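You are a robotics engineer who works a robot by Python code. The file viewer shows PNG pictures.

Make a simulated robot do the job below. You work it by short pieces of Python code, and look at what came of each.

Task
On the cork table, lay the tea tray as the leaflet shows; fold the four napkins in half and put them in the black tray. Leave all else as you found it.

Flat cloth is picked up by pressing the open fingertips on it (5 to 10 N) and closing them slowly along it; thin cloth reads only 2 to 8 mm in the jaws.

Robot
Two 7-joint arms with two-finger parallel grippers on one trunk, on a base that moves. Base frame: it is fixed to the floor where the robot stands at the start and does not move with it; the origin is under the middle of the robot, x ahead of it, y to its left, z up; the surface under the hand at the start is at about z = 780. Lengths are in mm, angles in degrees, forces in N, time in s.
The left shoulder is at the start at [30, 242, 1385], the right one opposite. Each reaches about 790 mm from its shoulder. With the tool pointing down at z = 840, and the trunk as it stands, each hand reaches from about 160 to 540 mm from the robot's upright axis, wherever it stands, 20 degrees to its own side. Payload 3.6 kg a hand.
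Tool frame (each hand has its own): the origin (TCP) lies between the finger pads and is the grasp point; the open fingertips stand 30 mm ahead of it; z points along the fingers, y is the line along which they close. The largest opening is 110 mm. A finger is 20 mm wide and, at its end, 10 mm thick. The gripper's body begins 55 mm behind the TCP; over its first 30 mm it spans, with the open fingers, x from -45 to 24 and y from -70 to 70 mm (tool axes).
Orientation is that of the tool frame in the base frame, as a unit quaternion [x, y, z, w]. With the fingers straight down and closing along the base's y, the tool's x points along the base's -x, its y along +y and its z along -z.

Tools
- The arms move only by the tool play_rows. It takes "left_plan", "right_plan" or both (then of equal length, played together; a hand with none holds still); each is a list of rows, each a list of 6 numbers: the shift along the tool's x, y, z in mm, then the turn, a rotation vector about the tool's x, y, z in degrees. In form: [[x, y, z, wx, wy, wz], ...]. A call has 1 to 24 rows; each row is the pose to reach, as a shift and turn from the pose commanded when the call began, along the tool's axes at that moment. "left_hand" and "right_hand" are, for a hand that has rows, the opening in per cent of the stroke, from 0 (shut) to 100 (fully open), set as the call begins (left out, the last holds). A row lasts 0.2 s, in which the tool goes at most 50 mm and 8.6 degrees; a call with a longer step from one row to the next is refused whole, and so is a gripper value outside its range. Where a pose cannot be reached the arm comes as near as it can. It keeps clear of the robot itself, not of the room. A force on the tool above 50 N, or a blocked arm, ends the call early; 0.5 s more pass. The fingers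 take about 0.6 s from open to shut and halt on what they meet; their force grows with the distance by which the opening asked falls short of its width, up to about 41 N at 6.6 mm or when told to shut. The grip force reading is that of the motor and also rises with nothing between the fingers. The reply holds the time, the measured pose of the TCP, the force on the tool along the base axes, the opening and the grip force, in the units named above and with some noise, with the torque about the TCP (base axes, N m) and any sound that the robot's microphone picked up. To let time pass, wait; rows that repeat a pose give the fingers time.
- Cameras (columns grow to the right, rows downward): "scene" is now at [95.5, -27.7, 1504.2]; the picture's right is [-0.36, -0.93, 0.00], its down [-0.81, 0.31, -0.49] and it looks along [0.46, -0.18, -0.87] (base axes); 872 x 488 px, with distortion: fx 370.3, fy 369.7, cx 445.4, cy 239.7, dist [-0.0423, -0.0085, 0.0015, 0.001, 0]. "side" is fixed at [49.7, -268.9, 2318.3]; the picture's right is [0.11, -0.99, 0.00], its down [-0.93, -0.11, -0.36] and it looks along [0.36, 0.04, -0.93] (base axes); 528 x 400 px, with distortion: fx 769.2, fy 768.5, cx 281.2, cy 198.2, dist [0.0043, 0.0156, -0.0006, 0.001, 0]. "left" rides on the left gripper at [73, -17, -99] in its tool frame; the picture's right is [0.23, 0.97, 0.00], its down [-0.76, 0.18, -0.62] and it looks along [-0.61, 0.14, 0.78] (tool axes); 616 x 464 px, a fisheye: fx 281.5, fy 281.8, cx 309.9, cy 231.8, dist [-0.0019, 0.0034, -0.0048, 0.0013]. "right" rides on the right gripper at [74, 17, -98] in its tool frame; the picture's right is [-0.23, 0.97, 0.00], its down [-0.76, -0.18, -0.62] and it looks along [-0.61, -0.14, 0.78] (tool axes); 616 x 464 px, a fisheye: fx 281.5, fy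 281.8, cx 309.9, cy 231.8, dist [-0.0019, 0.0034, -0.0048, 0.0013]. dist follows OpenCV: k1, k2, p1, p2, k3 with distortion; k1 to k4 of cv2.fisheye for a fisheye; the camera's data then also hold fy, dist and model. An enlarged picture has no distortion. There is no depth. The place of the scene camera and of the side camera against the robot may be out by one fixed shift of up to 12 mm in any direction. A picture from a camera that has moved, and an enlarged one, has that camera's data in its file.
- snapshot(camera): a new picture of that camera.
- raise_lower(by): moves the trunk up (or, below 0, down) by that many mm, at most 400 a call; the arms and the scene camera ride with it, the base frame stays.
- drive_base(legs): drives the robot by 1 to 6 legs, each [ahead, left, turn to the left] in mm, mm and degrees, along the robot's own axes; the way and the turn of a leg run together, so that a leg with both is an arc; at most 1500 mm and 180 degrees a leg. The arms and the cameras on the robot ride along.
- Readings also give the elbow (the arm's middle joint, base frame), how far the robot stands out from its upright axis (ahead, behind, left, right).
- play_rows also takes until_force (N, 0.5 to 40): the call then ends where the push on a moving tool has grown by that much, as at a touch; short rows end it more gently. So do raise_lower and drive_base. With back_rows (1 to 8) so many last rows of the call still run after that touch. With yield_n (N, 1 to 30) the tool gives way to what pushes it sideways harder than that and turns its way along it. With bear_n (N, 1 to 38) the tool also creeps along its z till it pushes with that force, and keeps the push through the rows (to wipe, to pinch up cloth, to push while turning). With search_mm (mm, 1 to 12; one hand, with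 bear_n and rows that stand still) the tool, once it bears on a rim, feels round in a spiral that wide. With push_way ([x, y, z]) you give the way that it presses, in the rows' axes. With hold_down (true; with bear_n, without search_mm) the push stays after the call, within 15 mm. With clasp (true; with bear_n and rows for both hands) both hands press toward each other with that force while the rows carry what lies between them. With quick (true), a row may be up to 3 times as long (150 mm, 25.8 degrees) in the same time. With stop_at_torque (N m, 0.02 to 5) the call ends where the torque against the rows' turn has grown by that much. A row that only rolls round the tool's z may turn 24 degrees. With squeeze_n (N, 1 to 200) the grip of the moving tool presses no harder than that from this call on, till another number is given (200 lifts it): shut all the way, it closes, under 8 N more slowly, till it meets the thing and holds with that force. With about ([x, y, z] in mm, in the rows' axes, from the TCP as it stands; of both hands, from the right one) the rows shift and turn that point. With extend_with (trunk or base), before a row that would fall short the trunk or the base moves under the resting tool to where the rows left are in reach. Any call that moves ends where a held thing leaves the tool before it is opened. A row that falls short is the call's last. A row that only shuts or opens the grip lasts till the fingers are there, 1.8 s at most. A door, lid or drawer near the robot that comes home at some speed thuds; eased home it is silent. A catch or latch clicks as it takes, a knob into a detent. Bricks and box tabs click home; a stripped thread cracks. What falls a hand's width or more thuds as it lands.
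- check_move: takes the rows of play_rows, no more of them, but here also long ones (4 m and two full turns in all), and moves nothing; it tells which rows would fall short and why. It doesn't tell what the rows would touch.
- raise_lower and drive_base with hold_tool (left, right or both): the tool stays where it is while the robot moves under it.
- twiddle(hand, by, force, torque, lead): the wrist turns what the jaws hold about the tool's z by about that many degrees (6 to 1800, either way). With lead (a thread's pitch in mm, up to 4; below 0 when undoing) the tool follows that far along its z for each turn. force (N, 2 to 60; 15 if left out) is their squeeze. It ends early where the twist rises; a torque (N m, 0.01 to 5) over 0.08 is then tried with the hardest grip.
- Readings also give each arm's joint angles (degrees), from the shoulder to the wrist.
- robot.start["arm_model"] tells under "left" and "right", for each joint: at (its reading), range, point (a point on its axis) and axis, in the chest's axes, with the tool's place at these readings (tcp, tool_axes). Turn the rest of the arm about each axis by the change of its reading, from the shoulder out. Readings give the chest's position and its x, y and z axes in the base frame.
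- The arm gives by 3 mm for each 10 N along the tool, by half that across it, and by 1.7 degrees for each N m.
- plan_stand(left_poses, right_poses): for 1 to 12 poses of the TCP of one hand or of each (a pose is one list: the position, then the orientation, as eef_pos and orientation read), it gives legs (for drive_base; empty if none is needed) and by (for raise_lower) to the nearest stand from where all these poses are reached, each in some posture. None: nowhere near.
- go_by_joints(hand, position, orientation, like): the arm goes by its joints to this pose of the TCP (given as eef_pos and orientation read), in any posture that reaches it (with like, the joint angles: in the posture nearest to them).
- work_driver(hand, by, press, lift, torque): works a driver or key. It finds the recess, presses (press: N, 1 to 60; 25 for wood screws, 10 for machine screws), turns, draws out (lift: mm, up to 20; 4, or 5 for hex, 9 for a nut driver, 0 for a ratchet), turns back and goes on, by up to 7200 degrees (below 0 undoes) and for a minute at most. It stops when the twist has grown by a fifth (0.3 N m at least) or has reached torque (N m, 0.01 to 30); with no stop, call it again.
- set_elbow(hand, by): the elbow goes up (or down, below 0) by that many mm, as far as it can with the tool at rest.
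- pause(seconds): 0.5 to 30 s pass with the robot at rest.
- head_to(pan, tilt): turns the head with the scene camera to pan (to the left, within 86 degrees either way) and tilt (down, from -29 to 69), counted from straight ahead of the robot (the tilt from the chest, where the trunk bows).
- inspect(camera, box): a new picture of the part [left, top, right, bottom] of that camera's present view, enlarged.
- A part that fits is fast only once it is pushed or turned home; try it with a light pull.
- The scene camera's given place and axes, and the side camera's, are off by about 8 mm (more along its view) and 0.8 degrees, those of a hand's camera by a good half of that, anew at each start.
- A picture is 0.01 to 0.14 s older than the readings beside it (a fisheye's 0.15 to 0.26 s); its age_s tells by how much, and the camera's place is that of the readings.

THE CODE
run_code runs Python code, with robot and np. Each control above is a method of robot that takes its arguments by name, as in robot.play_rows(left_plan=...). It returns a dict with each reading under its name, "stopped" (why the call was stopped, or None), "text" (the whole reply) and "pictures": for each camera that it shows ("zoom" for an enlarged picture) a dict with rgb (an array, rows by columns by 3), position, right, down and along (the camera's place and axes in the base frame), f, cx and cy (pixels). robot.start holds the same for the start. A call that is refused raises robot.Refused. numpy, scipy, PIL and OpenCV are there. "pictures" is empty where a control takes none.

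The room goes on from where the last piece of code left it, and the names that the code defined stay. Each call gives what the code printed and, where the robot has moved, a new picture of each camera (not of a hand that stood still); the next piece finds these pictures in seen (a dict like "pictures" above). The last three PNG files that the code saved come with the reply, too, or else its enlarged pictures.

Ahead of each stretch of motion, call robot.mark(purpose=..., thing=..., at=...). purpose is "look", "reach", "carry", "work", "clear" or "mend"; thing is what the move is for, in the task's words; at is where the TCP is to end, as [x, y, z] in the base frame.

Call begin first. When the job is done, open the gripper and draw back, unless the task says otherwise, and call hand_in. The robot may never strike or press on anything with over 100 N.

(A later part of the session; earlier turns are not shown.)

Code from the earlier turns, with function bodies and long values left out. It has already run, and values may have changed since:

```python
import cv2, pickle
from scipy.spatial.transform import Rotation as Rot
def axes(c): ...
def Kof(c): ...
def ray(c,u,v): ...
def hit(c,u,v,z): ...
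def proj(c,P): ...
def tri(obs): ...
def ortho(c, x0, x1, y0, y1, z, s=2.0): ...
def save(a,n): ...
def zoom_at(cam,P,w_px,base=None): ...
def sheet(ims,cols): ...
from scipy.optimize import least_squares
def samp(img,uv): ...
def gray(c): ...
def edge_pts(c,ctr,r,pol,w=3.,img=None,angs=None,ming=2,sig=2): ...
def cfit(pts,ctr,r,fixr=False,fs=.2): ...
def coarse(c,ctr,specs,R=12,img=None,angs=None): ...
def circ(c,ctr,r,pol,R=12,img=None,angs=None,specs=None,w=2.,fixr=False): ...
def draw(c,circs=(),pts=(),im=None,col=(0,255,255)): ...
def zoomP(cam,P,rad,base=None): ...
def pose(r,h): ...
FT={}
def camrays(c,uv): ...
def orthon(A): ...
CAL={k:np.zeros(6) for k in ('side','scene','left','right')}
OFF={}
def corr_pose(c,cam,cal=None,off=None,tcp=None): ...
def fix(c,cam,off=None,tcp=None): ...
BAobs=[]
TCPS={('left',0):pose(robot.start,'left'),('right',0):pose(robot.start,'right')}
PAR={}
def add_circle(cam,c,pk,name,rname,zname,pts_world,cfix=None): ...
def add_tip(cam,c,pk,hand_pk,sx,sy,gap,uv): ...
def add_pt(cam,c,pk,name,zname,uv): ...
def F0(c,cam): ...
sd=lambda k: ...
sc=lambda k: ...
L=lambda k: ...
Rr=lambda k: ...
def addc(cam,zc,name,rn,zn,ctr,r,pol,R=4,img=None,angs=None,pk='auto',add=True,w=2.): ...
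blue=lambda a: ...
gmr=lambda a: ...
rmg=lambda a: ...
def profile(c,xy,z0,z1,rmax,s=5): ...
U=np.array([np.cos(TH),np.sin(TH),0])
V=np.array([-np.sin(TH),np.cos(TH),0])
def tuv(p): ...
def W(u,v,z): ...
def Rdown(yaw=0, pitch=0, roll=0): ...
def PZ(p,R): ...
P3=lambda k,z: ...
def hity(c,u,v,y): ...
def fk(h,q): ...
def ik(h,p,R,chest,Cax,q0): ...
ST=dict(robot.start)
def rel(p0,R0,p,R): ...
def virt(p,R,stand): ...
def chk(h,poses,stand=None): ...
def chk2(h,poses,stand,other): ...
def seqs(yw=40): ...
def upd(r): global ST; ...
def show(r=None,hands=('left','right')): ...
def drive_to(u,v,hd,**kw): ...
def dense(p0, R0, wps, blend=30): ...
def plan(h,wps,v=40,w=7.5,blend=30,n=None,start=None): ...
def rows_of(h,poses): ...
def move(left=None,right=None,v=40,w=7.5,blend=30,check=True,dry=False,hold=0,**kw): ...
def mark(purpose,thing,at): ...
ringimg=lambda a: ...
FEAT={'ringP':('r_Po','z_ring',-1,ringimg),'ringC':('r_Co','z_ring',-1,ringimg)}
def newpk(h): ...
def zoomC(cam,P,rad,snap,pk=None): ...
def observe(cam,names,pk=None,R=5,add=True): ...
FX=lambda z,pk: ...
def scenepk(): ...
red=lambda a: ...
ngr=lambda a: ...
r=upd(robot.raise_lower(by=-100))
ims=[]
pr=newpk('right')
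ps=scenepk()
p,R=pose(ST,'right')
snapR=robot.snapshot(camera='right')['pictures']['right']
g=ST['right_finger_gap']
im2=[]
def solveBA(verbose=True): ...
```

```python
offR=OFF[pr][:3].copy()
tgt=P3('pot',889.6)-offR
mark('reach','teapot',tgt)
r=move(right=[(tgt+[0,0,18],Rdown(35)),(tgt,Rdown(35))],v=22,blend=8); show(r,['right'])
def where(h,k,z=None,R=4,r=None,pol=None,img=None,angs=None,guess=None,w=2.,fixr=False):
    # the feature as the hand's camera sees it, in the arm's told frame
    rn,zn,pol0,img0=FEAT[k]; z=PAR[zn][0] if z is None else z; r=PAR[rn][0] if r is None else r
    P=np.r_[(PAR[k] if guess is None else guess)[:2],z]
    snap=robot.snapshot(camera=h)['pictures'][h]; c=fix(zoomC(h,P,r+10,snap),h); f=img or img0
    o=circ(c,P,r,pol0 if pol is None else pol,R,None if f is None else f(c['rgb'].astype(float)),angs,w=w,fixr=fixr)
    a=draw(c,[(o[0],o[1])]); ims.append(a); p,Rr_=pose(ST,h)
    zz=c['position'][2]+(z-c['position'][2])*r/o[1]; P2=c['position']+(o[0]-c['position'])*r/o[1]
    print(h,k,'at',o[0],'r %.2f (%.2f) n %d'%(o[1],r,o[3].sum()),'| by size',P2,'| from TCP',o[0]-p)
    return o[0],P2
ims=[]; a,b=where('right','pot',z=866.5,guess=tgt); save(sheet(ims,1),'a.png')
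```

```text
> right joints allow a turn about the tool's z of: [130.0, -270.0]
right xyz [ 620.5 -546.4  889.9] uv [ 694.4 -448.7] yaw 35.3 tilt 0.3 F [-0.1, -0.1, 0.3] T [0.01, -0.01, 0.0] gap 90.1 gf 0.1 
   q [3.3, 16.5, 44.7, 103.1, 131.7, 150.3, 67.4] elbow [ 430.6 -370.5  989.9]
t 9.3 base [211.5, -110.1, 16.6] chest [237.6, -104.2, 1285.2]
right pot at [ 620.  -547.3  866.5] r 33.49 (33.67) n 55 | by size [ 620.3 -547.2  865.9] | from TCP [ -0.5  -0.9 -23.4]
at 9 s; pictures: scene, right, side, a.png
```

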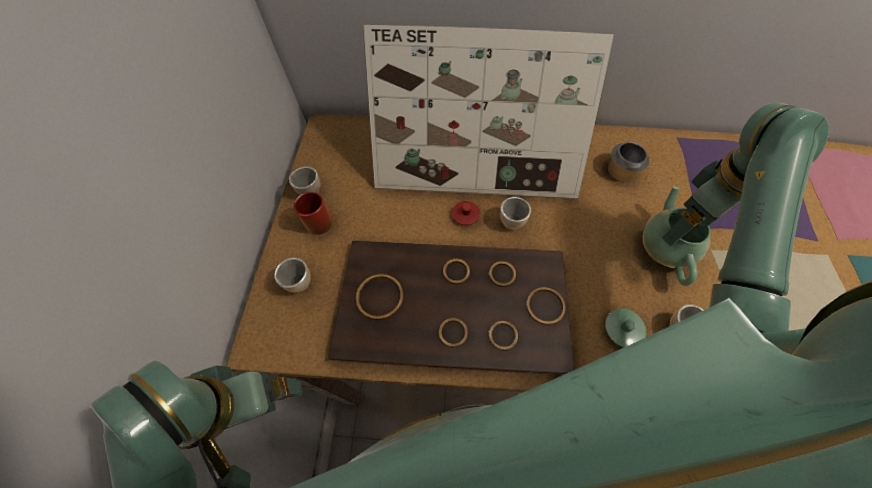

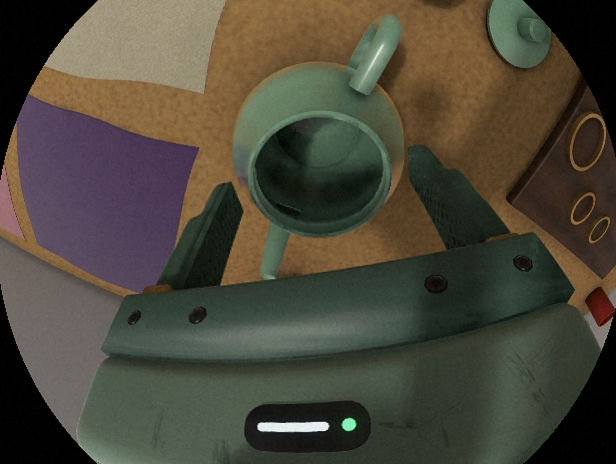

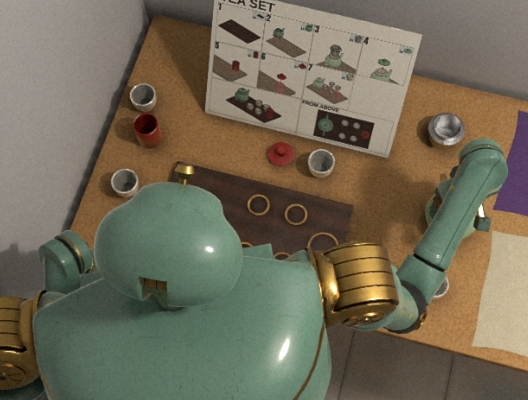

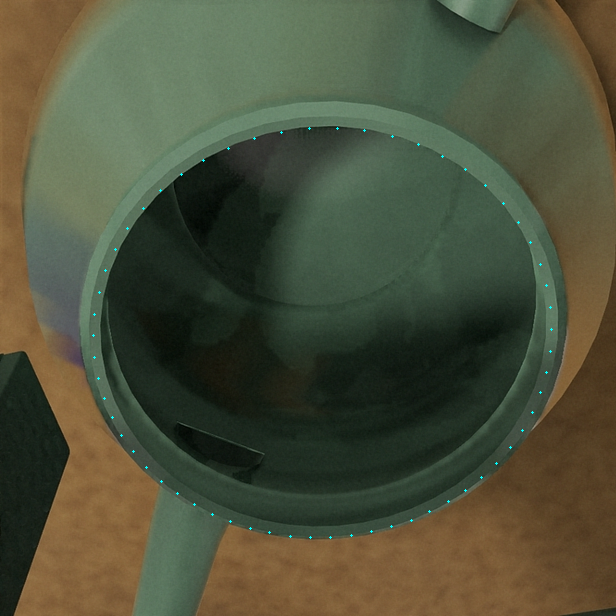

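```python
def grip(h,pct,**kw): return upd(robot.play_rows(**{h+'_plan':[[0,0,0,0,0,0]],h+'_hand':pct},**kw))
mark('reach','teapot',pose(ST,'right')[0])
r=grip('right',0,squeeze_n=38); show(r,['right'])
ims=[]; a,b=where('right','pot',z=866.2,guess=tgt); save(sheet(ims,1),'a.png')
```

```text
> right joints allow a turn about the tool's z of: [130.0, -270.0]
right xyz [ 620.6 -546.7  889.9] uv [ 694.6 -449. ] yaw 35.3 tilt 0.3 F [-0.9, 0.2, 1.3] T [-0.02, -0.02, 0.0] gap 72.1 gf 41.2 
   q [3.4, 16.6, 44.8, 103.0, 131.7, 150.2, 67.3] elbow [ 430.3 -370.7  991.1]
t 10.3 base [211.5, -110.1, 16.6] chest [237.3, -104.2, 1285.2]
right pot at [ 620.1 -546.9  866.2] r 33.41 (33.67) n 87 | by size [ 620.6 -546.7  865.3] | from TCP [ -0.5  -0.2 -23.7]
at 10 s; pictures: scene, right, side, a.png
```

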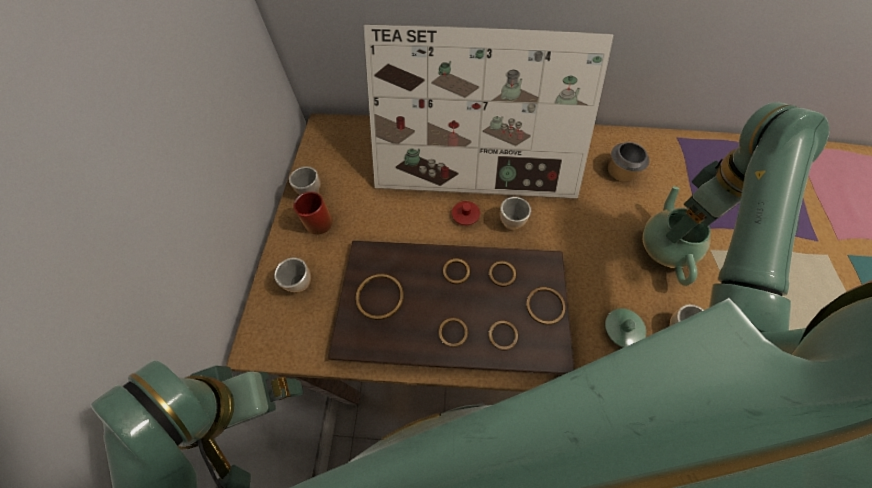

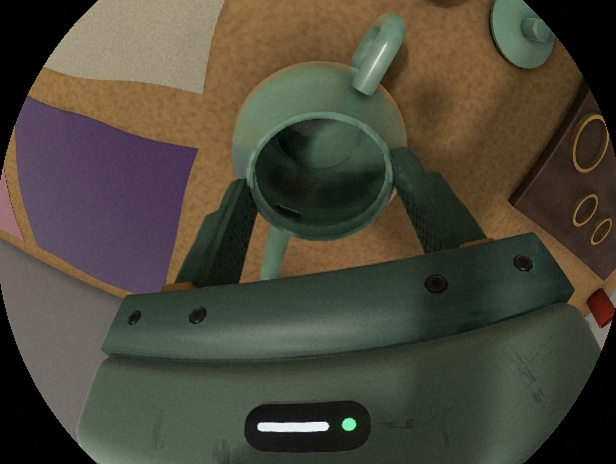

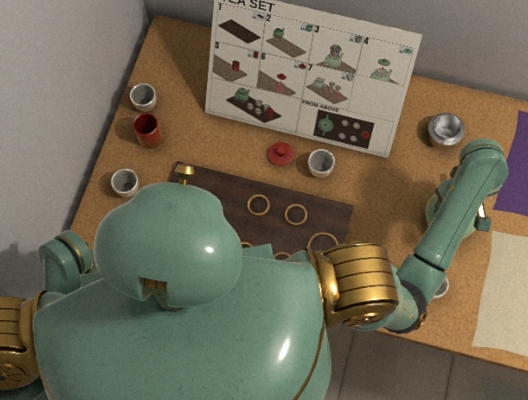

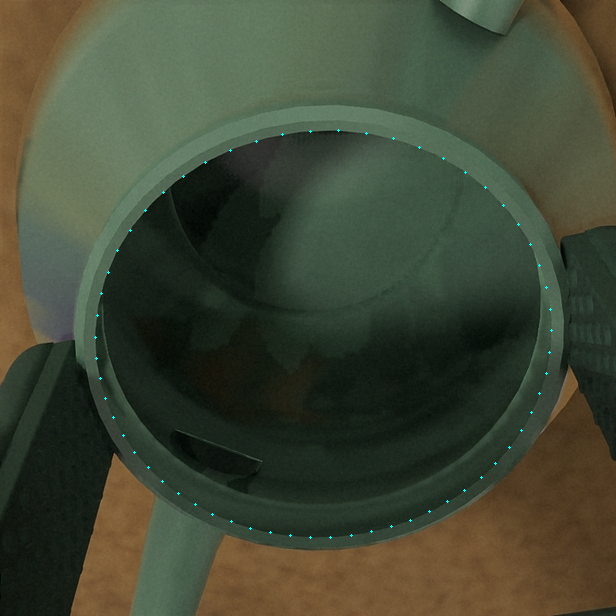

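```python
def twist(h): 
    p,R=pose(ST,h); return p,R
p,R=pose(ST,'right'); potgrip_z=p[2]
mark('carry','teapot',P3('ringP',906))
r=move(right=[(p+[0,0,40],Rdown(35))],v=16); show(r,['right'])
ims=[]; p2=pose(ST,'right')[0]; a,b=where('right','pot',z=p2[2]-23.7,guess=p2); save(sheet(ims,1),'a.png')
print(tuv(tri([(sd('pot'),295,49),(sc('pot'),359,82)])[0]), tuv(P3('pot',0)))
```

```text
> right joints allow a turn about the tool's z of: [100.0, -270.0]
right xyz [ 621.1 -547.1  930. ] uv [ 695.1 -449.3] yaw 34.9 tilt 0.4 F [0.1, 0.2, -2.5] T [-0.02, 0.03, 0.0] gap 72.1 gf 41.4 
   q [-1.1, 25.0, 40.7, 107.9, 131.1, 163.6, 66.8] elbow [ 429.2 -415.2 1007.9]
t 11.5 base [211.5, -110.1, 16.6] chest [237.6, -104.6, 1285.2]
right pot at [ 620.1 -547.4  906.3] r 33.43 (33.67) n 88 | by size [ 620.6 -547.2  905.4] | from TCP [ -1.   -0.3 -23.7]
[ 777.8 -449.   859.4] [ 692.5 -446.9    0. ]
at 12 s; pictures: scene, right, side, a.png
```

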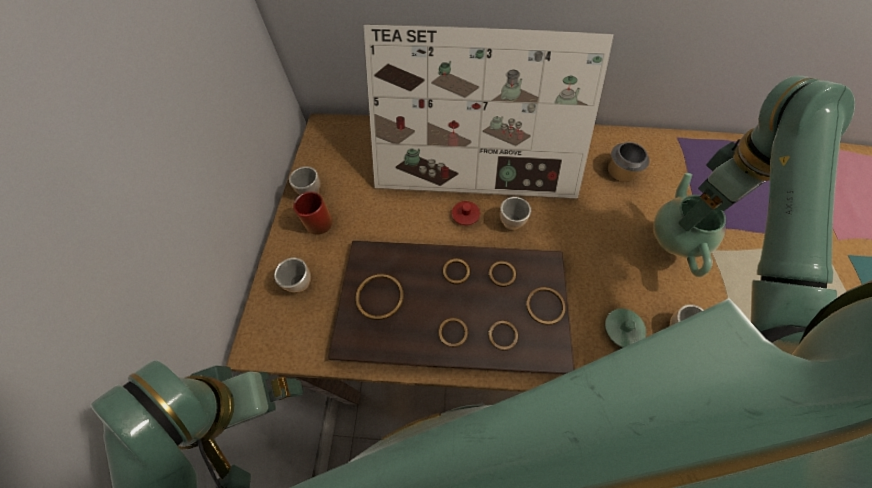

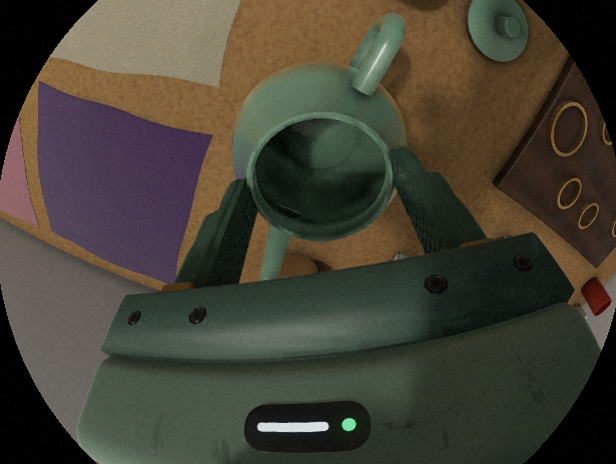

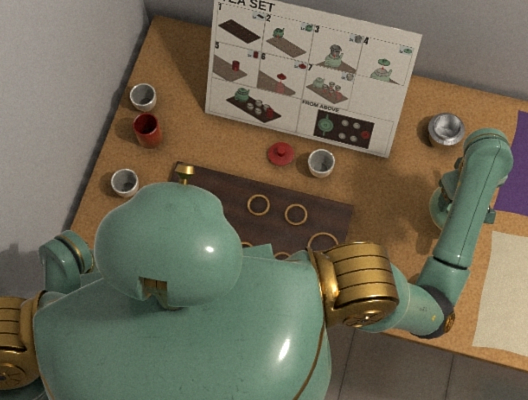

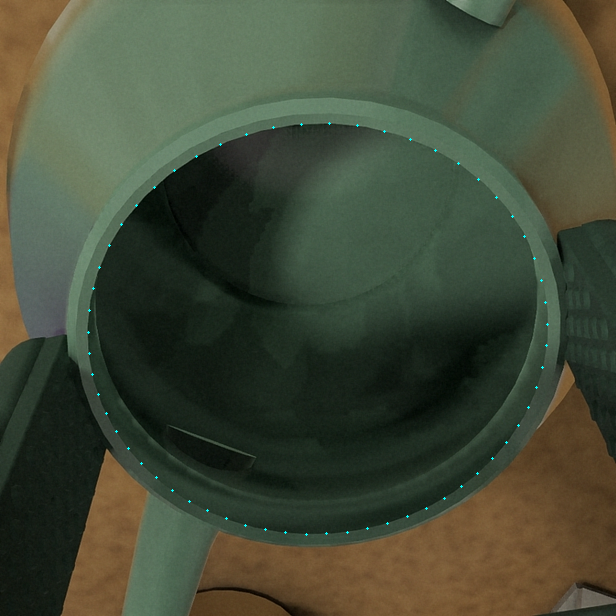

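```python
def settle_read(n=6):
    rs=[robot.snapshot(camera='side') for i in range(n)]
    if 'left_eef_pos' not in rs[0]: return False
    for h in('left','right'):
        ST[h+'_eef_pos']=np.mean([r[h+'_eef_pos'] for r in rs],0); ST[h+'_orientation']=Rot.from_quat([r[h+'_orientation'] for r in rs]).mean().as_quat()
    return np.std([r['right_eef_pos'] for r in rs],0)
print(settle_read(), list(robot.snapshot(camera='side').keys()))
mark('carry','teapot',P3('ringP',906))
r=move(right=[(W(620,-200,935),Rdown(35.5)),(P3('ringP',932)+W(4,-40,0),Rdown(36)),(P3('ringP',921),Rdown(36))],v=32,blend=60); show(r)
```

```text
False ['stopped', 'text', 'taken', 'pictures']
  > right joints allow a turn about the tool's z of: [30.0, -350.0]
left xyz [398.  157.9 874.5] uv [370.3 215. ] yaw 24.9 tilt 8.1 F [-0.2, -0.1, 0.3] T [0.01, -0.03, 0.02] gap 110.2 gf 0.2 
   q [-17.5, 7.5, -12.1, 134.0, 133.5, 130.0, 147.2] elbow [ 71.  154.2 985.9]
right xyz [565.4  -7.5 921.3] uv [560.3  76.2] yaw 36.0 tilt 0.4 F [0.3, -0.1, -2.4] T [0.01, 0.04, 0.0] gap 72.1 gf 41.0 
   q [28.7, -2.1, -46.2, 98.3, 130.7, 156.0, 153.9] elbow [ 490.  -186.5 1009.8]
t 15.6 base [211.5, -110.1, 16.6] chest [237.6, -104.3, 1285.8]
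at 16 s; pictures: scene, right, side
```

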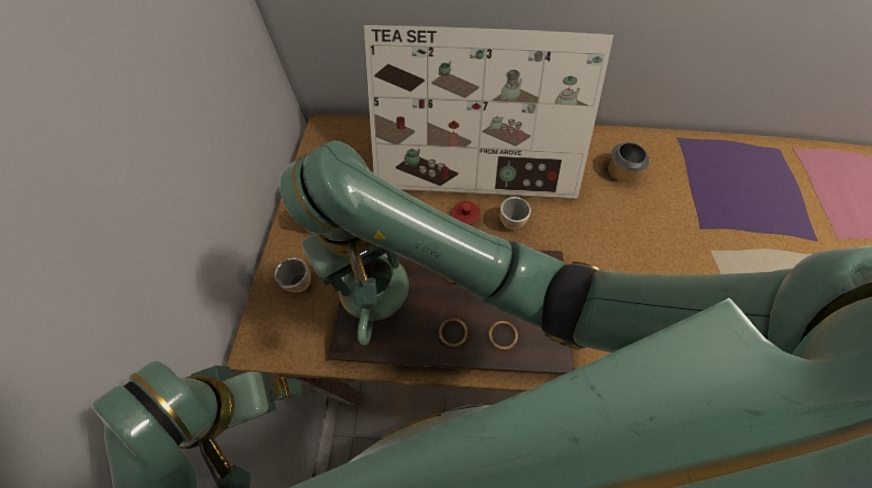

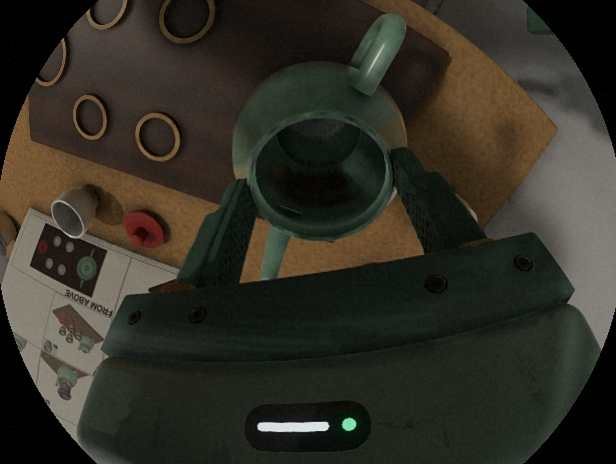

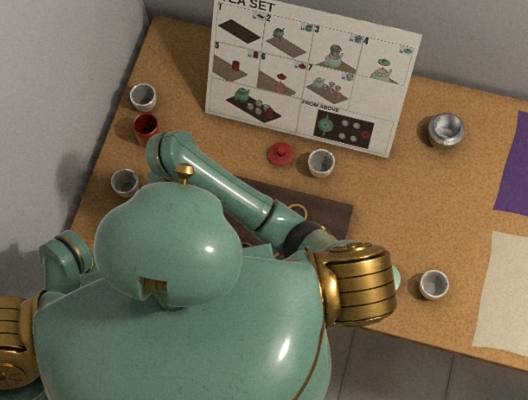

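```python
def locate(h,names,R=6,off0=None):
    snap=robot.snapshot(camera=h)['pictures'][h]; tcp=pose(ST,h)[0] if h in('left','right') else np.array(ST['chest position'],float); obs=[]
    for k in names:
        rn,zn,pol,img=FEAT[k]; P=np.r_[PAR[k],PAR[zn]]; r=PAR[rn][0]
        z=zoomC(h,P,r+14,snap); c=fix(z,h,off0,tcp); im=None if img is None else img(c['rgb'].astype(float))
        specs=[(r,-1),(r-4.1,1)] if k.startswith('ring') else None
        o=circ(c,P,r,pol,R,im,specs=specs); obs.append((z,camrays(z,proj(c,o[2][o[3]])),P,r)); 
        a=draw(c,[(o[0],o[1])]); ims.append(cv2.resize(a,(300,int(300*a.shape[0]/a.shape[1]))))
        print('  ',k,o[0][:2]-P[:2],'r %.2f/%.2f'%(o[1],r),o[3].sum(),end=';')
    def res(x):
        out=[]
        for z,rays,P,r in obs:
            p,A=corr_pose(z,h,None,x,tcp); d=rays@A; Q=p+d*((P[2]-p[2])/d[:,2:3]); out.append((np.hypot(Q[:,0]-P[0],Q[:,1]-P[1])-r)*np.abs(d[:,2])**.5/.7)
        return np.concatenate(out+[x/(np.array([3,3,2.5,.25,.25,.25]) if h!='scene' else np.array([1,1,1,.1,.1,.1]))])
    s=least_squares(res,np.zeros(6),loss='soft_l1')
    with np.printoptions(precision=2): print('\n off',s.x,'rms %.2f'%(np.sqrt((s.fun**2).mean())*.7))
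    return s.x
def to_true(h,P,off):
    t=pose(ST,h)[0]; return t+off[:3]+Rot.from_rotvec(np.radians(off[3:])).apply(np.array(P)-t)
ims=[]; off=locate('right',['ringFL','ringNL','ringFR','cupM'])
p,R=pose(ST,'right'); a,b=where('right','pot',z=p[2]-23.9,guess=p)
rim=to_true('right',a,off); print('rim true',rim,'ring',PAR['ringP'],'tool z',Rot.from_rotvec(np.radians(off[3:])).apply(R.apply([0,0,87.])))
offs=locate('scene',['ringNL','ringNR','cupN','cupM'])
snap=robot.snapshot(camera='scene')['pictures']['scene']; z=zoomC('scene',[rim[0],rim[1],850],85,snap); c=fix(z,'scene',offs,np.array(ST['chest position']))
save(sheet(ims,5),'a.png'); save(draw(c,[(rim,33.67),(rim,36.6),(rim-[0,0,45],55.3),(np.r_[PAR['ringP'],800],40.1)]),'b.png')
```

```text
ringFL [2.2 0.3] r 23.30/23.31 90;   ringNL [2.4 0.4] r 23.28/23.31 90;   ringFR [2.1 0.3] r 23.28/23.31 90;   cupM [2.1 0. ] r 27.86/27.82 86;
 off [-2.28 -0.2   0.44  0.04  0.09  0.06] rms 0.08
right pot at [564.9  -7.6 897.4] r 33.53 (33.67) n 70 | by size [565.1  -7.5 896.9] | from TCP [ -0.5  -0.1 -23.9]
rim true [562.6  -7.8 897.8] ring [566.9  -8. ] tool z [  0.3   0.4 -87. ]
   ringNL [-0.  -0.7] r 23.27/23.31 90;   ringNR [-0.  -0.6] r 23.26/23.31 90;   cupN [-0.1 -1. ] r 27.78/27.82 89;   cupM [-0.3 -0.6] r 27.79/27.82 90;
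 off [-0.28  0.39  0.47  0.03 -0.02  0.02] rms 0.06
at 16 s; pictures: b.png
```

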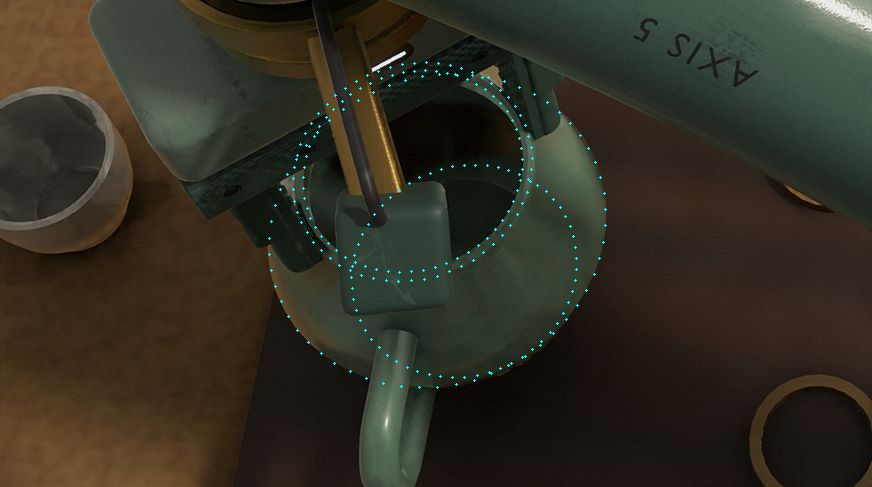

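```python
d=np.r_[PAR['ringP']-rim[:2]-[.1,.2],0]
mark('carry','teapot',p+d-[0,0,16])
r=move(right=[(p+d-[0,0,6],R),(p+d-[0,0,19],R)],v=4,blend=3,until_force=4); show(r,['right'])
```

```text
STOPPED: stopped in row 7 (right hand): the force on the tool changed by as much as was asked; the commanded pose now lies on the row's line, as far along as the tool got
  > right joints allow a turn about the tool's z of: [20.0, -350.0]
  > stopped in row 7 (right hand): the force on the tool changed by as much as was asked; the commanded pose now lies on the row's line, as far along as the tool got
right xyz [569.7  -7.6 905.6] uv [564.6  76.7] yaw 36.0 tilt 0.4 F [0.5, -0.2, -1.7] T [-0.05, -0.01, 0.02] gap 72.1 gf 41.8 
   q [25.8, -4.1, -43.1, 95.9, 130.3, 150.6, 153.7] elbow [ 473.4 -183.9 1003.9]
t 17.5 base [211.5, -110.1, 16.6] chest [237.3, -104.1, 1285.8]
at 18 s; pictures: scene, right, side
```

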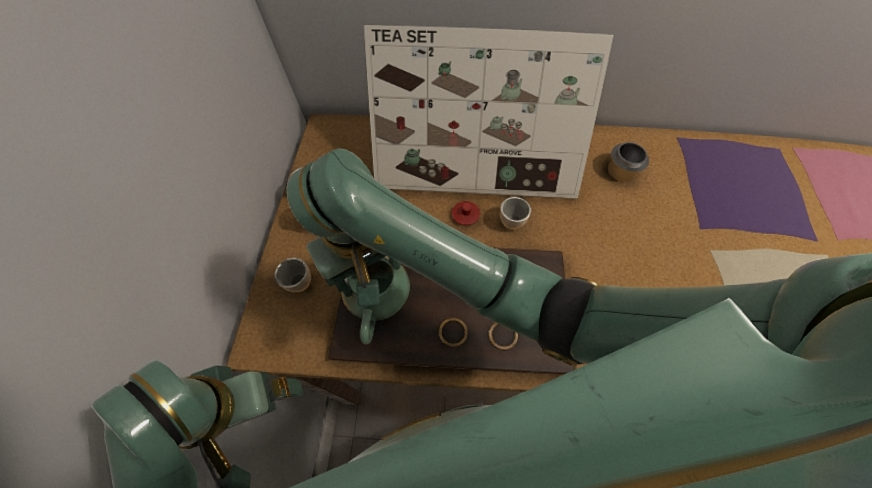

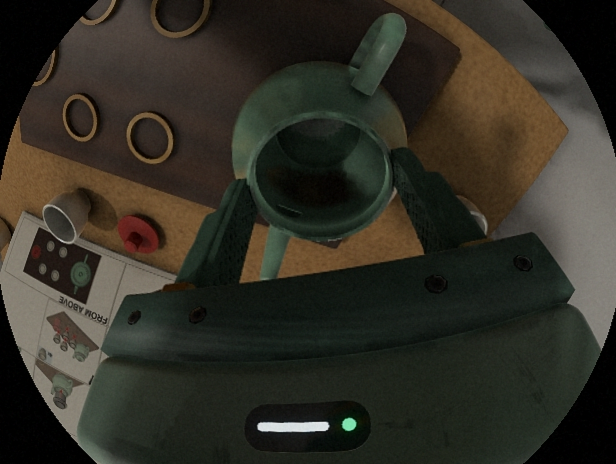

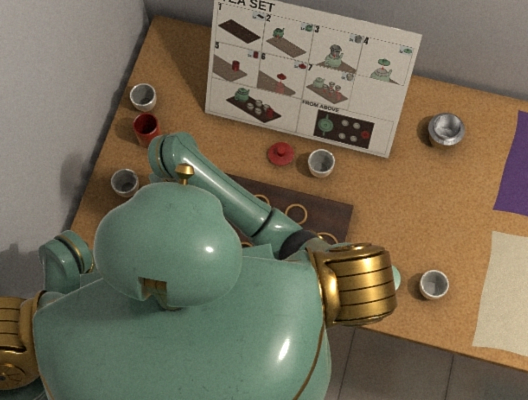

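```python
def tipP(T,R): return np.array(T,float)-R.apply([0,0,30])
p,R=pose(ST,'right'); Rs_=Rdown(0,8)
strT=P3('str',828)-offR
path=[(p+[0,0,38],R,15),(W(640,-120,948),Rdown(25,4),80),(W(760,-385,925),Rdown(3,8),80),(tipP(strT+[0,0,32],Rs_),Rs_)]
move(right=path,v=46,dry=True)
print(chk('right',[(w[0],w[1]) for w in path]+[(tipP(strT,Rs_),Rs_),(tipP(strT+[0,0,60],Rs_),Rs_),(W(720,-300,960),Rdown(20,8)),(tipP(P3('ringP',945),Rdown(45,8)),Rdown(45,8)),(tipP(P3('ringP',888),Rdown(45,8)),Rdown(45,8))])['text'])
mark('clear','teapot',p+[0,0,38])
r=grip('right',76); show(r,['right'])
mark('reach','strainer',tipP(strT,Rs_))
r=move(right=path,v=46); show(r,['right'])
ims=[]; a,b=where('right','str',guess=strT); save(sheet(ims,1),'a.png')
```

```text
16 every row is in reach
every row is in reach
  > right joints allow a turn about the tool's z of: [20.0, -350.0]
right xyz [569.9  -7.4 905.2] uv [564.7  76.9] yaw 36.2 tilt 0.3 F [0.1, 0.2, 0.0] T [-0.03, 0.02, 0.01] gap 84.0 gf 0.0 
   q [25.8, -4.2, -43.1, 95.8, 130.3, 150.5, 153.7] elbow [ 473.4 -184.1 1004.9]
t 18.1 base [211.5, -110.1, 16.6] chest [237.5, -104.1, 1285.8]
  > right joints allow a turn about the tool's z of: [60.0, -310.0]
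right xyz [ 808.7 -528.4  890.3] uv [ 877.9 -403.1] yaw 0.0 tilt 7.9 F [0.1, 0.1, 0.1] T [-0.02, 0.01, 0.0] gap 84.0 gf 0.1 
   q [35.0, 20.9, 35.9, 64.5, 141.5, 114.4, 126.2] elbow [ 574.2 -323.9 1052.1]
t 21.8 base [211.4, -110.1, 16.6] chest [237.1, -104.2, 1286.8]
right str at [ 816.  -526.4  836.7] r 26.37 (26.65) n 88 | by size [ 816.9 -526.6  835.2] | from TCP [  7.3   2.  -53.6]
at 22 s; pictures: scene, right, side, a.png
```

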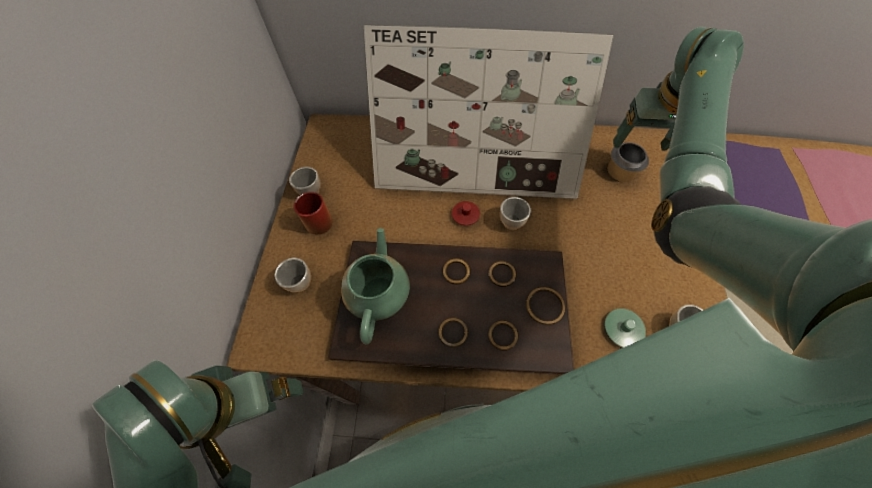

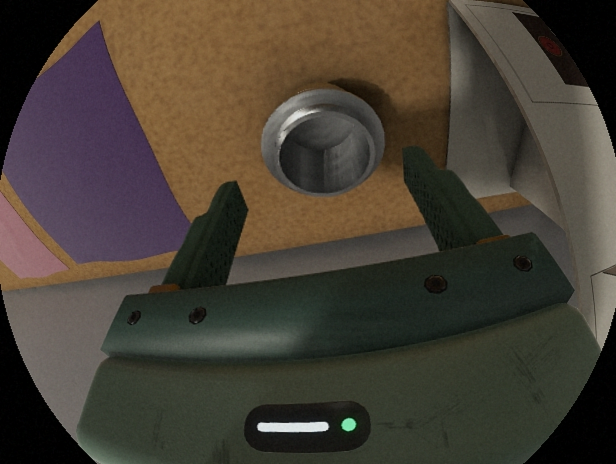

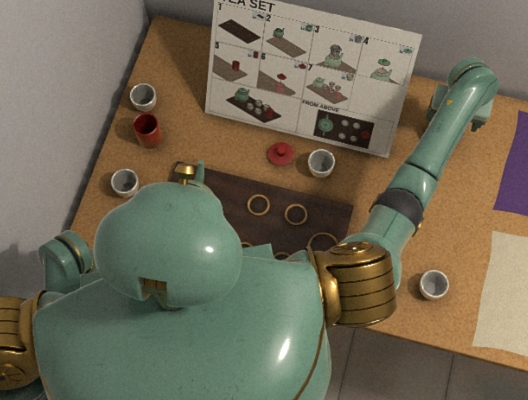

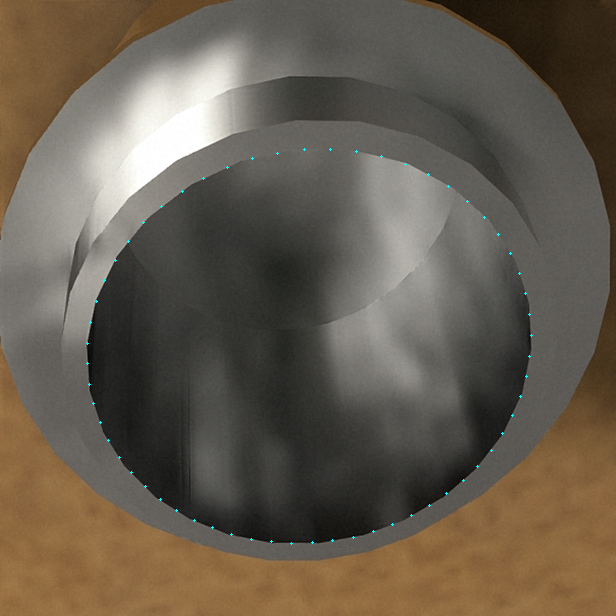

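```python
T=np.r_[(a[:2]+b[:2])/2,827.]+U*0.5; g=tipP(T,Rs_)
mark('reach','strainer',g)
r=move(right=[(g+[0,0,16],Rs_),(g,Rs_)],v=18,blend=8); 
r=grip('right',0,squeeze_n=22); show(r,['right'])
ims=[]; a,b=where('right','str',z=836,guess=T); save(sheet(ims,1),'a.png')
p,R=pose(ST,'right'); str_in=R.inv().apply(a-p); print(str_in)
offs=locate('scene',['ringNL','ringFL','cupN','cupM'])
def see(k,guess,z=None,off=None,cam='scene',**kw):
    rn,zn,pol0,img0=FEAT[k]; r=kw.get('r',PAR[rn][0]); P=np.r_[guess[:2],z]; snap=robot.snapshot(camera=cam)['pictures'][cam]
    c=fix(zoomC(cam,P,r+25,snap),cam,off,np.array(ST['chest position'],float)); f=kw.get('img',img0)
    o=circ(c,P,r,kw.get('pol',pol0),kw.get('R',4),None if f is None else f(c['rgb'].astype(float)),kw.get('angs')); ims.append(draw(c,[(o[0],o[1])]))
    print(cam,k,o[0],'r %.2f (%.2f) n %d'%(o[1],r,o[3].sum())); return o[0]
potP=see('pot',PAR['ringP'],882.3,offs)
```

```text
> right joints allow a turn about the tool's z of: [50.0, -310.0]
right xyz [ 812.7 -526.   857.1] uv [ 881.5 -400.1] yaw -0.0 tilt 7.9 F [-0.4, 0.6, 0.9] T [-0.03, 0.02, 0.0] gap 58.1 gf 19.7 
   q [36.8, 19.3, 39.2, 57.3, 142.4, 104.5, 129.1] elbow [ 578.8 -314.  1054.9]
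t 24.6 base [211.4, -110.1, 16.6] chest [237.2, -104.2, 1286.8]
right str at [ 814.3 -526.   836. ] r 26.44 (26.65) n 90 | by size [ 814.9 -526.2  835.2] | from TCP [  1.6  -0.  -21.1]
[ 1.4  0.2 21.1]
   ringNL [-0.  -0.6] r 23.27/23.31 89;   ringFL [-0.2 -0.6] r 23.29/23.31 90;   cupN [-0.2 -1. ] r 27.77/27.82 85;   cupM [-0.3 -0.6] r 27.79/27.82 90;
 off [-0.23  0.19  0.46  0.04 -0.02  0.03] rms 0.06
scene pot [567.5  -8.  882.3] r 33.65 (33.67) n 85
at 25 s; pictures: scene, right, side, a.png
```

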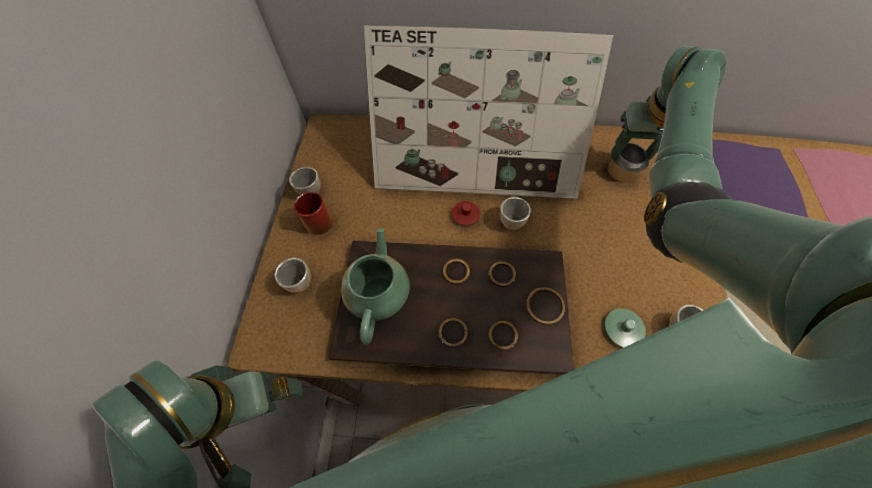

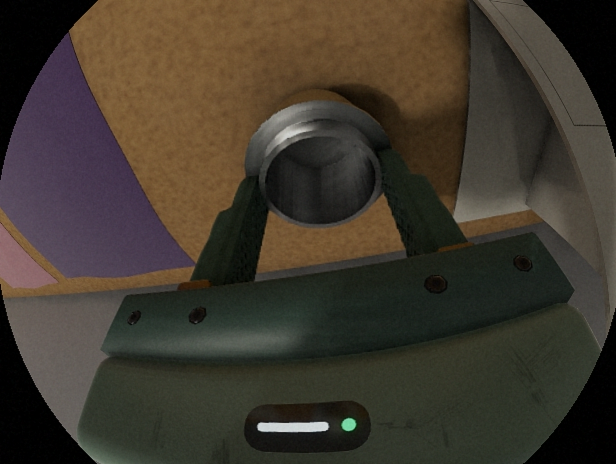

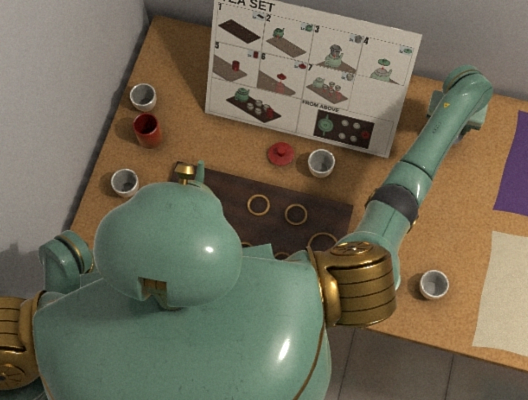

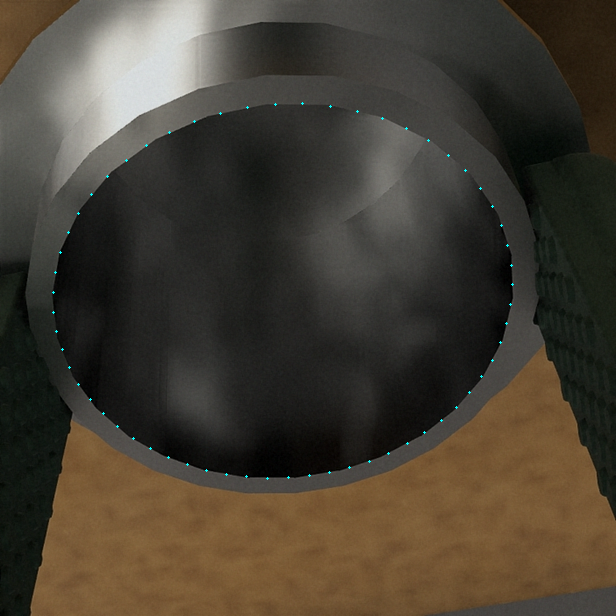

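```python
def heldP(P,R,vin): return np.array(P,float)-R.apply(vin)
Rp=Rdown(42,8); offP=np.array([-2.3,-.2,.4])
hov=heldP(np.r_[potP[:2],953]-offP,Rp,str_in)
mark('carry','strainer',hov-[0,0,55])
r=move(right=[(p+[0,0,55]-U*5,R,30),(W(730,-350,960),Rdown(10,8),100),(hov+W(10,-70,8),Rdown(38,8),50),(hov,Rp)],v=38); show(r,['right'])
ims=[]; off=locate('right',['ringFL','ringNL','ringFR','cupM'])
p,R=pose(ST,'right'); e=p+R.apply(str_in); a,b=where('right','str',z=e[2],guess=e)
rim=to_true('right',a,off); print('rim true',rim,'pot',potP)
save(sheet(ims[-1:],1),'a.png')
```

```text
> right joints allow a turn about the tool's z of: [20.0, -350.0]
right xyz [568.5  -8.1 972.1] uv [563.5  76. ] yaw 42.0 tilt 8.1 F [0.1, 0.1, -0.3] T [-0.01, 0.01, 0.0] gap 58.1 gf 19.0 
   q [36.5, 3.7, -53.0, 108.5, 136.4, 158.8, 156.6] elbow [ 533.4 -199.6 1029.1]
t 28.8 base [211.5, -110.1, 16.6] chest [237.5, -104.2, 1285.2]
   ringFL [3.9 2.9] r 23.38/23.31 90;   ringNL [3.7 2.9] r 23.29/23.31 48;   ringFR [3.9 2.8] r 23.32/23.31 90;   cupM [4.3 2.5] r 27.84/27.82 85;
 off [-3.09 -2.73 -0.67 -0.1   0.16 -0.05] rms 0.10
right str at [569.6  -7.2 951. ] r 26.48 (26.65) n 90 | by size [570.1  -7.  950.3] | from TCP [  1.1   0.9 -21.1]
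rim true [566.5 -10.  950.3] pot [567.5  -8.  882.3]
at 29 s; pictures: scene, right, side, a.png
```

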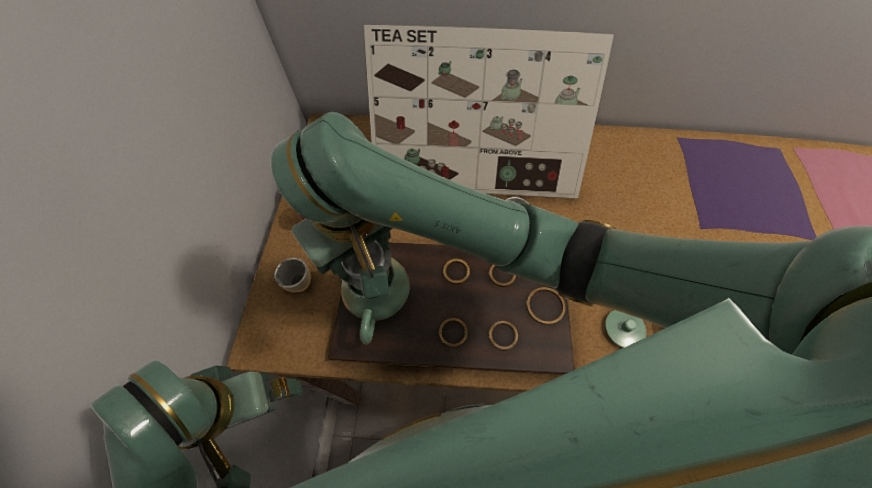

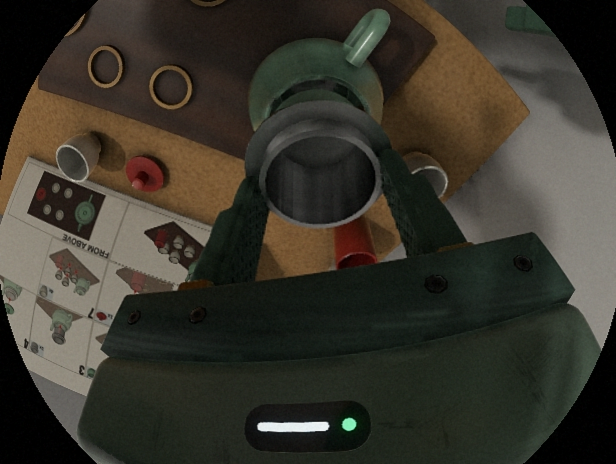

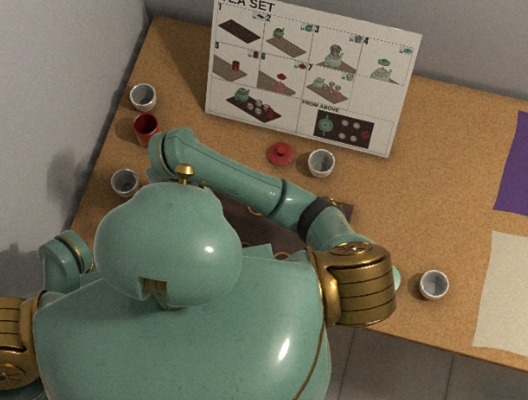

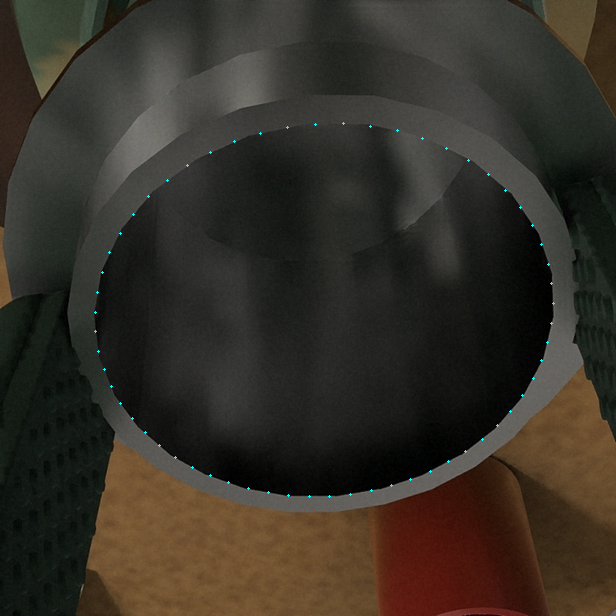

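```python
d=np.array([.5,1.2,0])
mark('carry','strainer',p+d-[0,0,52])
r=move(right=[(p+d-[0,0,6],R),(p+d-[0,0,56],R)],v=5,blend=3,until_force=3); show(r,['right'])
ims=[]; off=locate('right',['ringFL','ringNL','ringFR','cupM'])
p,R=pose(ST,'right'); e=p+R.apply(str_in); a,b=where('right','str',z=e[2],guess=e)
rim=to_true('right',a,off); print('rim true',rim,'pot',potP)
```

```text
> right joints allow a turn about the tool's z of: [20.0, -350.0]
right xyz [569.5  -6.8 917. ] uv [564.2  77.5] yaw 42.0 tilt 8.1 F [0.3, -0.5, 1.7] T [0.02, 0.04, 0.01] gap 58.1 gf 19.3 
   q [22.2, -3.4, -43.3, 102.6, 129.8, 143.8, 152.1] elbow [ 458.9 -194.4  996. ]
t 31.7 base [211.5, -110.1, 16.6] chest [237.1, -104.3, 1286.1]
   ringFL [1.4 1.3] r 23.24/23.31 90;   ringNL [1.8 1.3] r 23.22/23.31 47;   ringFR [1.3 1.5] r 23.24/23.31 90;   cupM [1.  1.5] r 27.78/27.82 88;
 off [-1.61 -1.03  1.02  0.06  0.11  0.03] rms 0.08
right str at [570.4  -6.1 895.9] r 26.39 (26.65) n 88 | by size [571.2  -5.7 894.8] | from TCP [  0.9   0.7 -21.1]
rim true [568.8  -7.1 896.9] pot [567.5  -8.  882.3]
at 32 s; pictures: scene, right, side, 260_zoom.png, 261_zoom.png, 263_zoom.png
```

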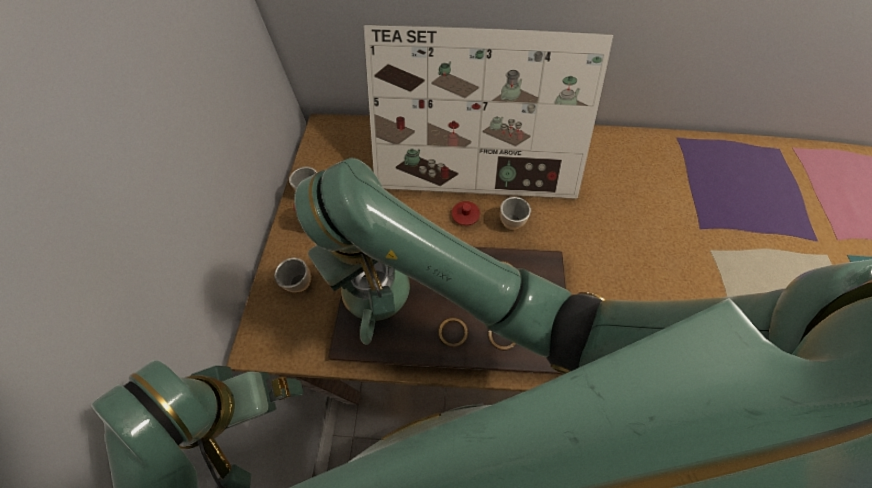

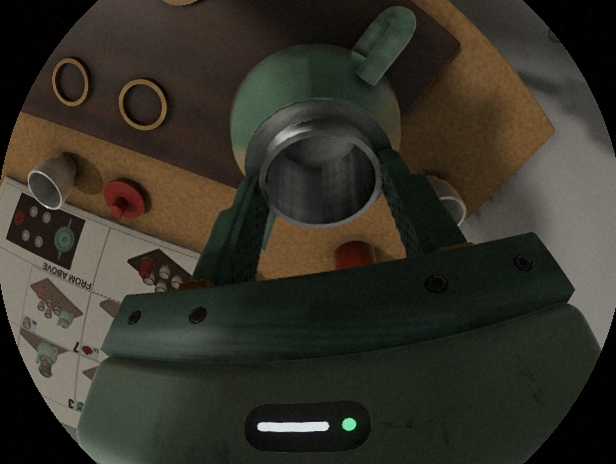

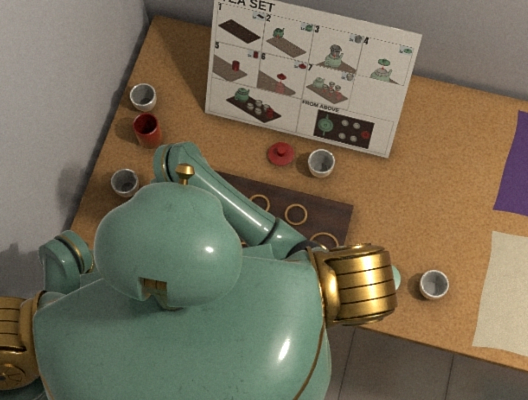

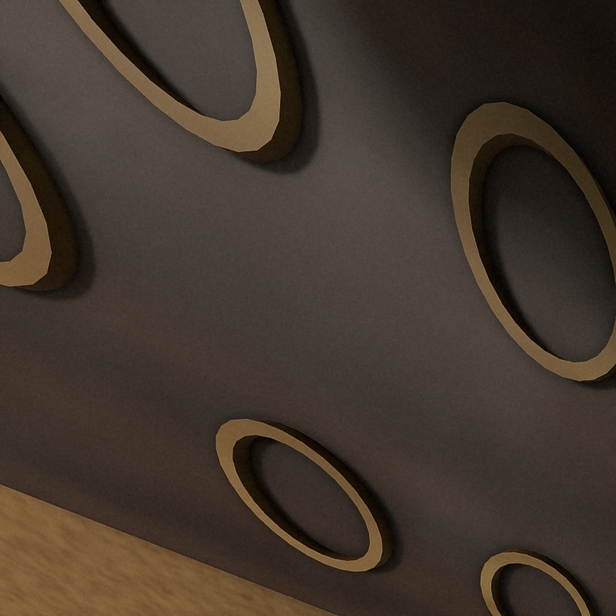

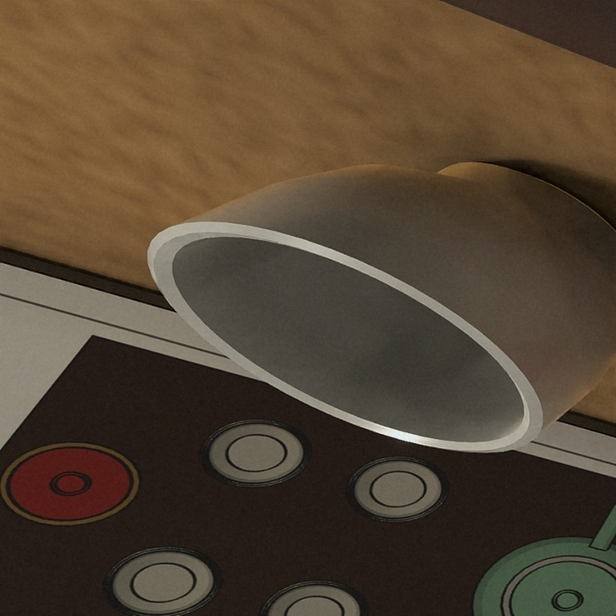

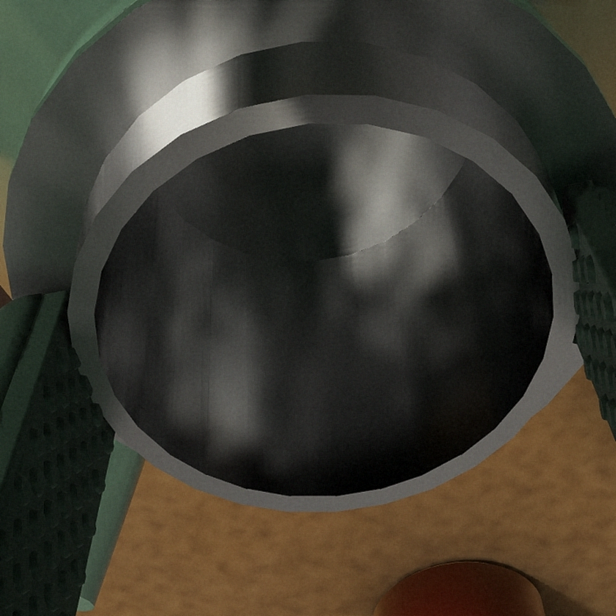

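```python
def blank(): save(np.zeros((8,8,3)),'z.png')
Rl=Rdown(15,5)
glT=P3('glid',795)-[-1.5,2,0]
path=[(p+[0,0,32],R,15),(W(570,-100,945),Rdown(32,6),80),(tipP(glT+[0,0,85],Rl)+V*25,Rdown(17,5),60),(tipP(glT+[0,0,35],Rl),Rl)]
print(chk('right',[(w[0],w[1]) for w in path]+[(tipP(glT,Rl),Rl),(tipP(glT+[0,0,60],Rl),Rl),(W(560,-150,950),Rdown(28,5)),(tipP(P3('ringP',925),Rdown(42,5)),Rdown(42,5))])['text'])
mark('clear','strainer',p+[0,0,32])
r=grip('right',64); show(r,['right'])
mark('reach','teapot lid',tipP(glT,Rl))
r=move(right=path,v=46); show(r,['right'])
ims=[]; a,b=where('right','glid',guess=glT); save(sheet(ims,1),'a.png')
```

```text
right hand would fall short: row 3 (row 3: joint 4 at its end (1 is at the shoulder); short by 102.0 mm and 7.0 degrees; another posture of the arm reaches the last pose; with extend_with the robot looks for a place from which the rows are in reach)
  > right joints allow a turn about the tool's z of: [20.0, -350.0]
right xyz [569.8  -6.6 915.8] uv [564.5  77.7] yaw 41.9 tilt 8.0 F [0.1, 0.1, 0.3] T [-0.02, 0.0, 0.01] gap 70.0 gf 0.0 
   q [22.1, -3.5, -43.2, 102.5, 129.9, 143.5, 152.2] elbow [ 457.8 -194.5  995.9]
t 32.3 base [211.5, -110.1, 16.6] chest [237.2, -104.1, 1286.0]
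Traceback (most recent call last):
  File "code38", line 10, in <module>
    r=move(right=path,v=46); show(r,['right'])
  File "code21", line 55, in move
    assert t.startswith('every row'),t
           ~~~~~~~~~~~~^^^^^^^^^^^^^
AssertionError: right hand would fall short: row 8, 9, 10 (row 8: joint 4 at its end (1 is at the shoulder); short by 11.0 mm and 1.0 degrees; another posture of the arm reaches the last pose; with extend_with the robot looks for a place from which the rows are in reach)
at 32 s; pictures: scene, right, side
```

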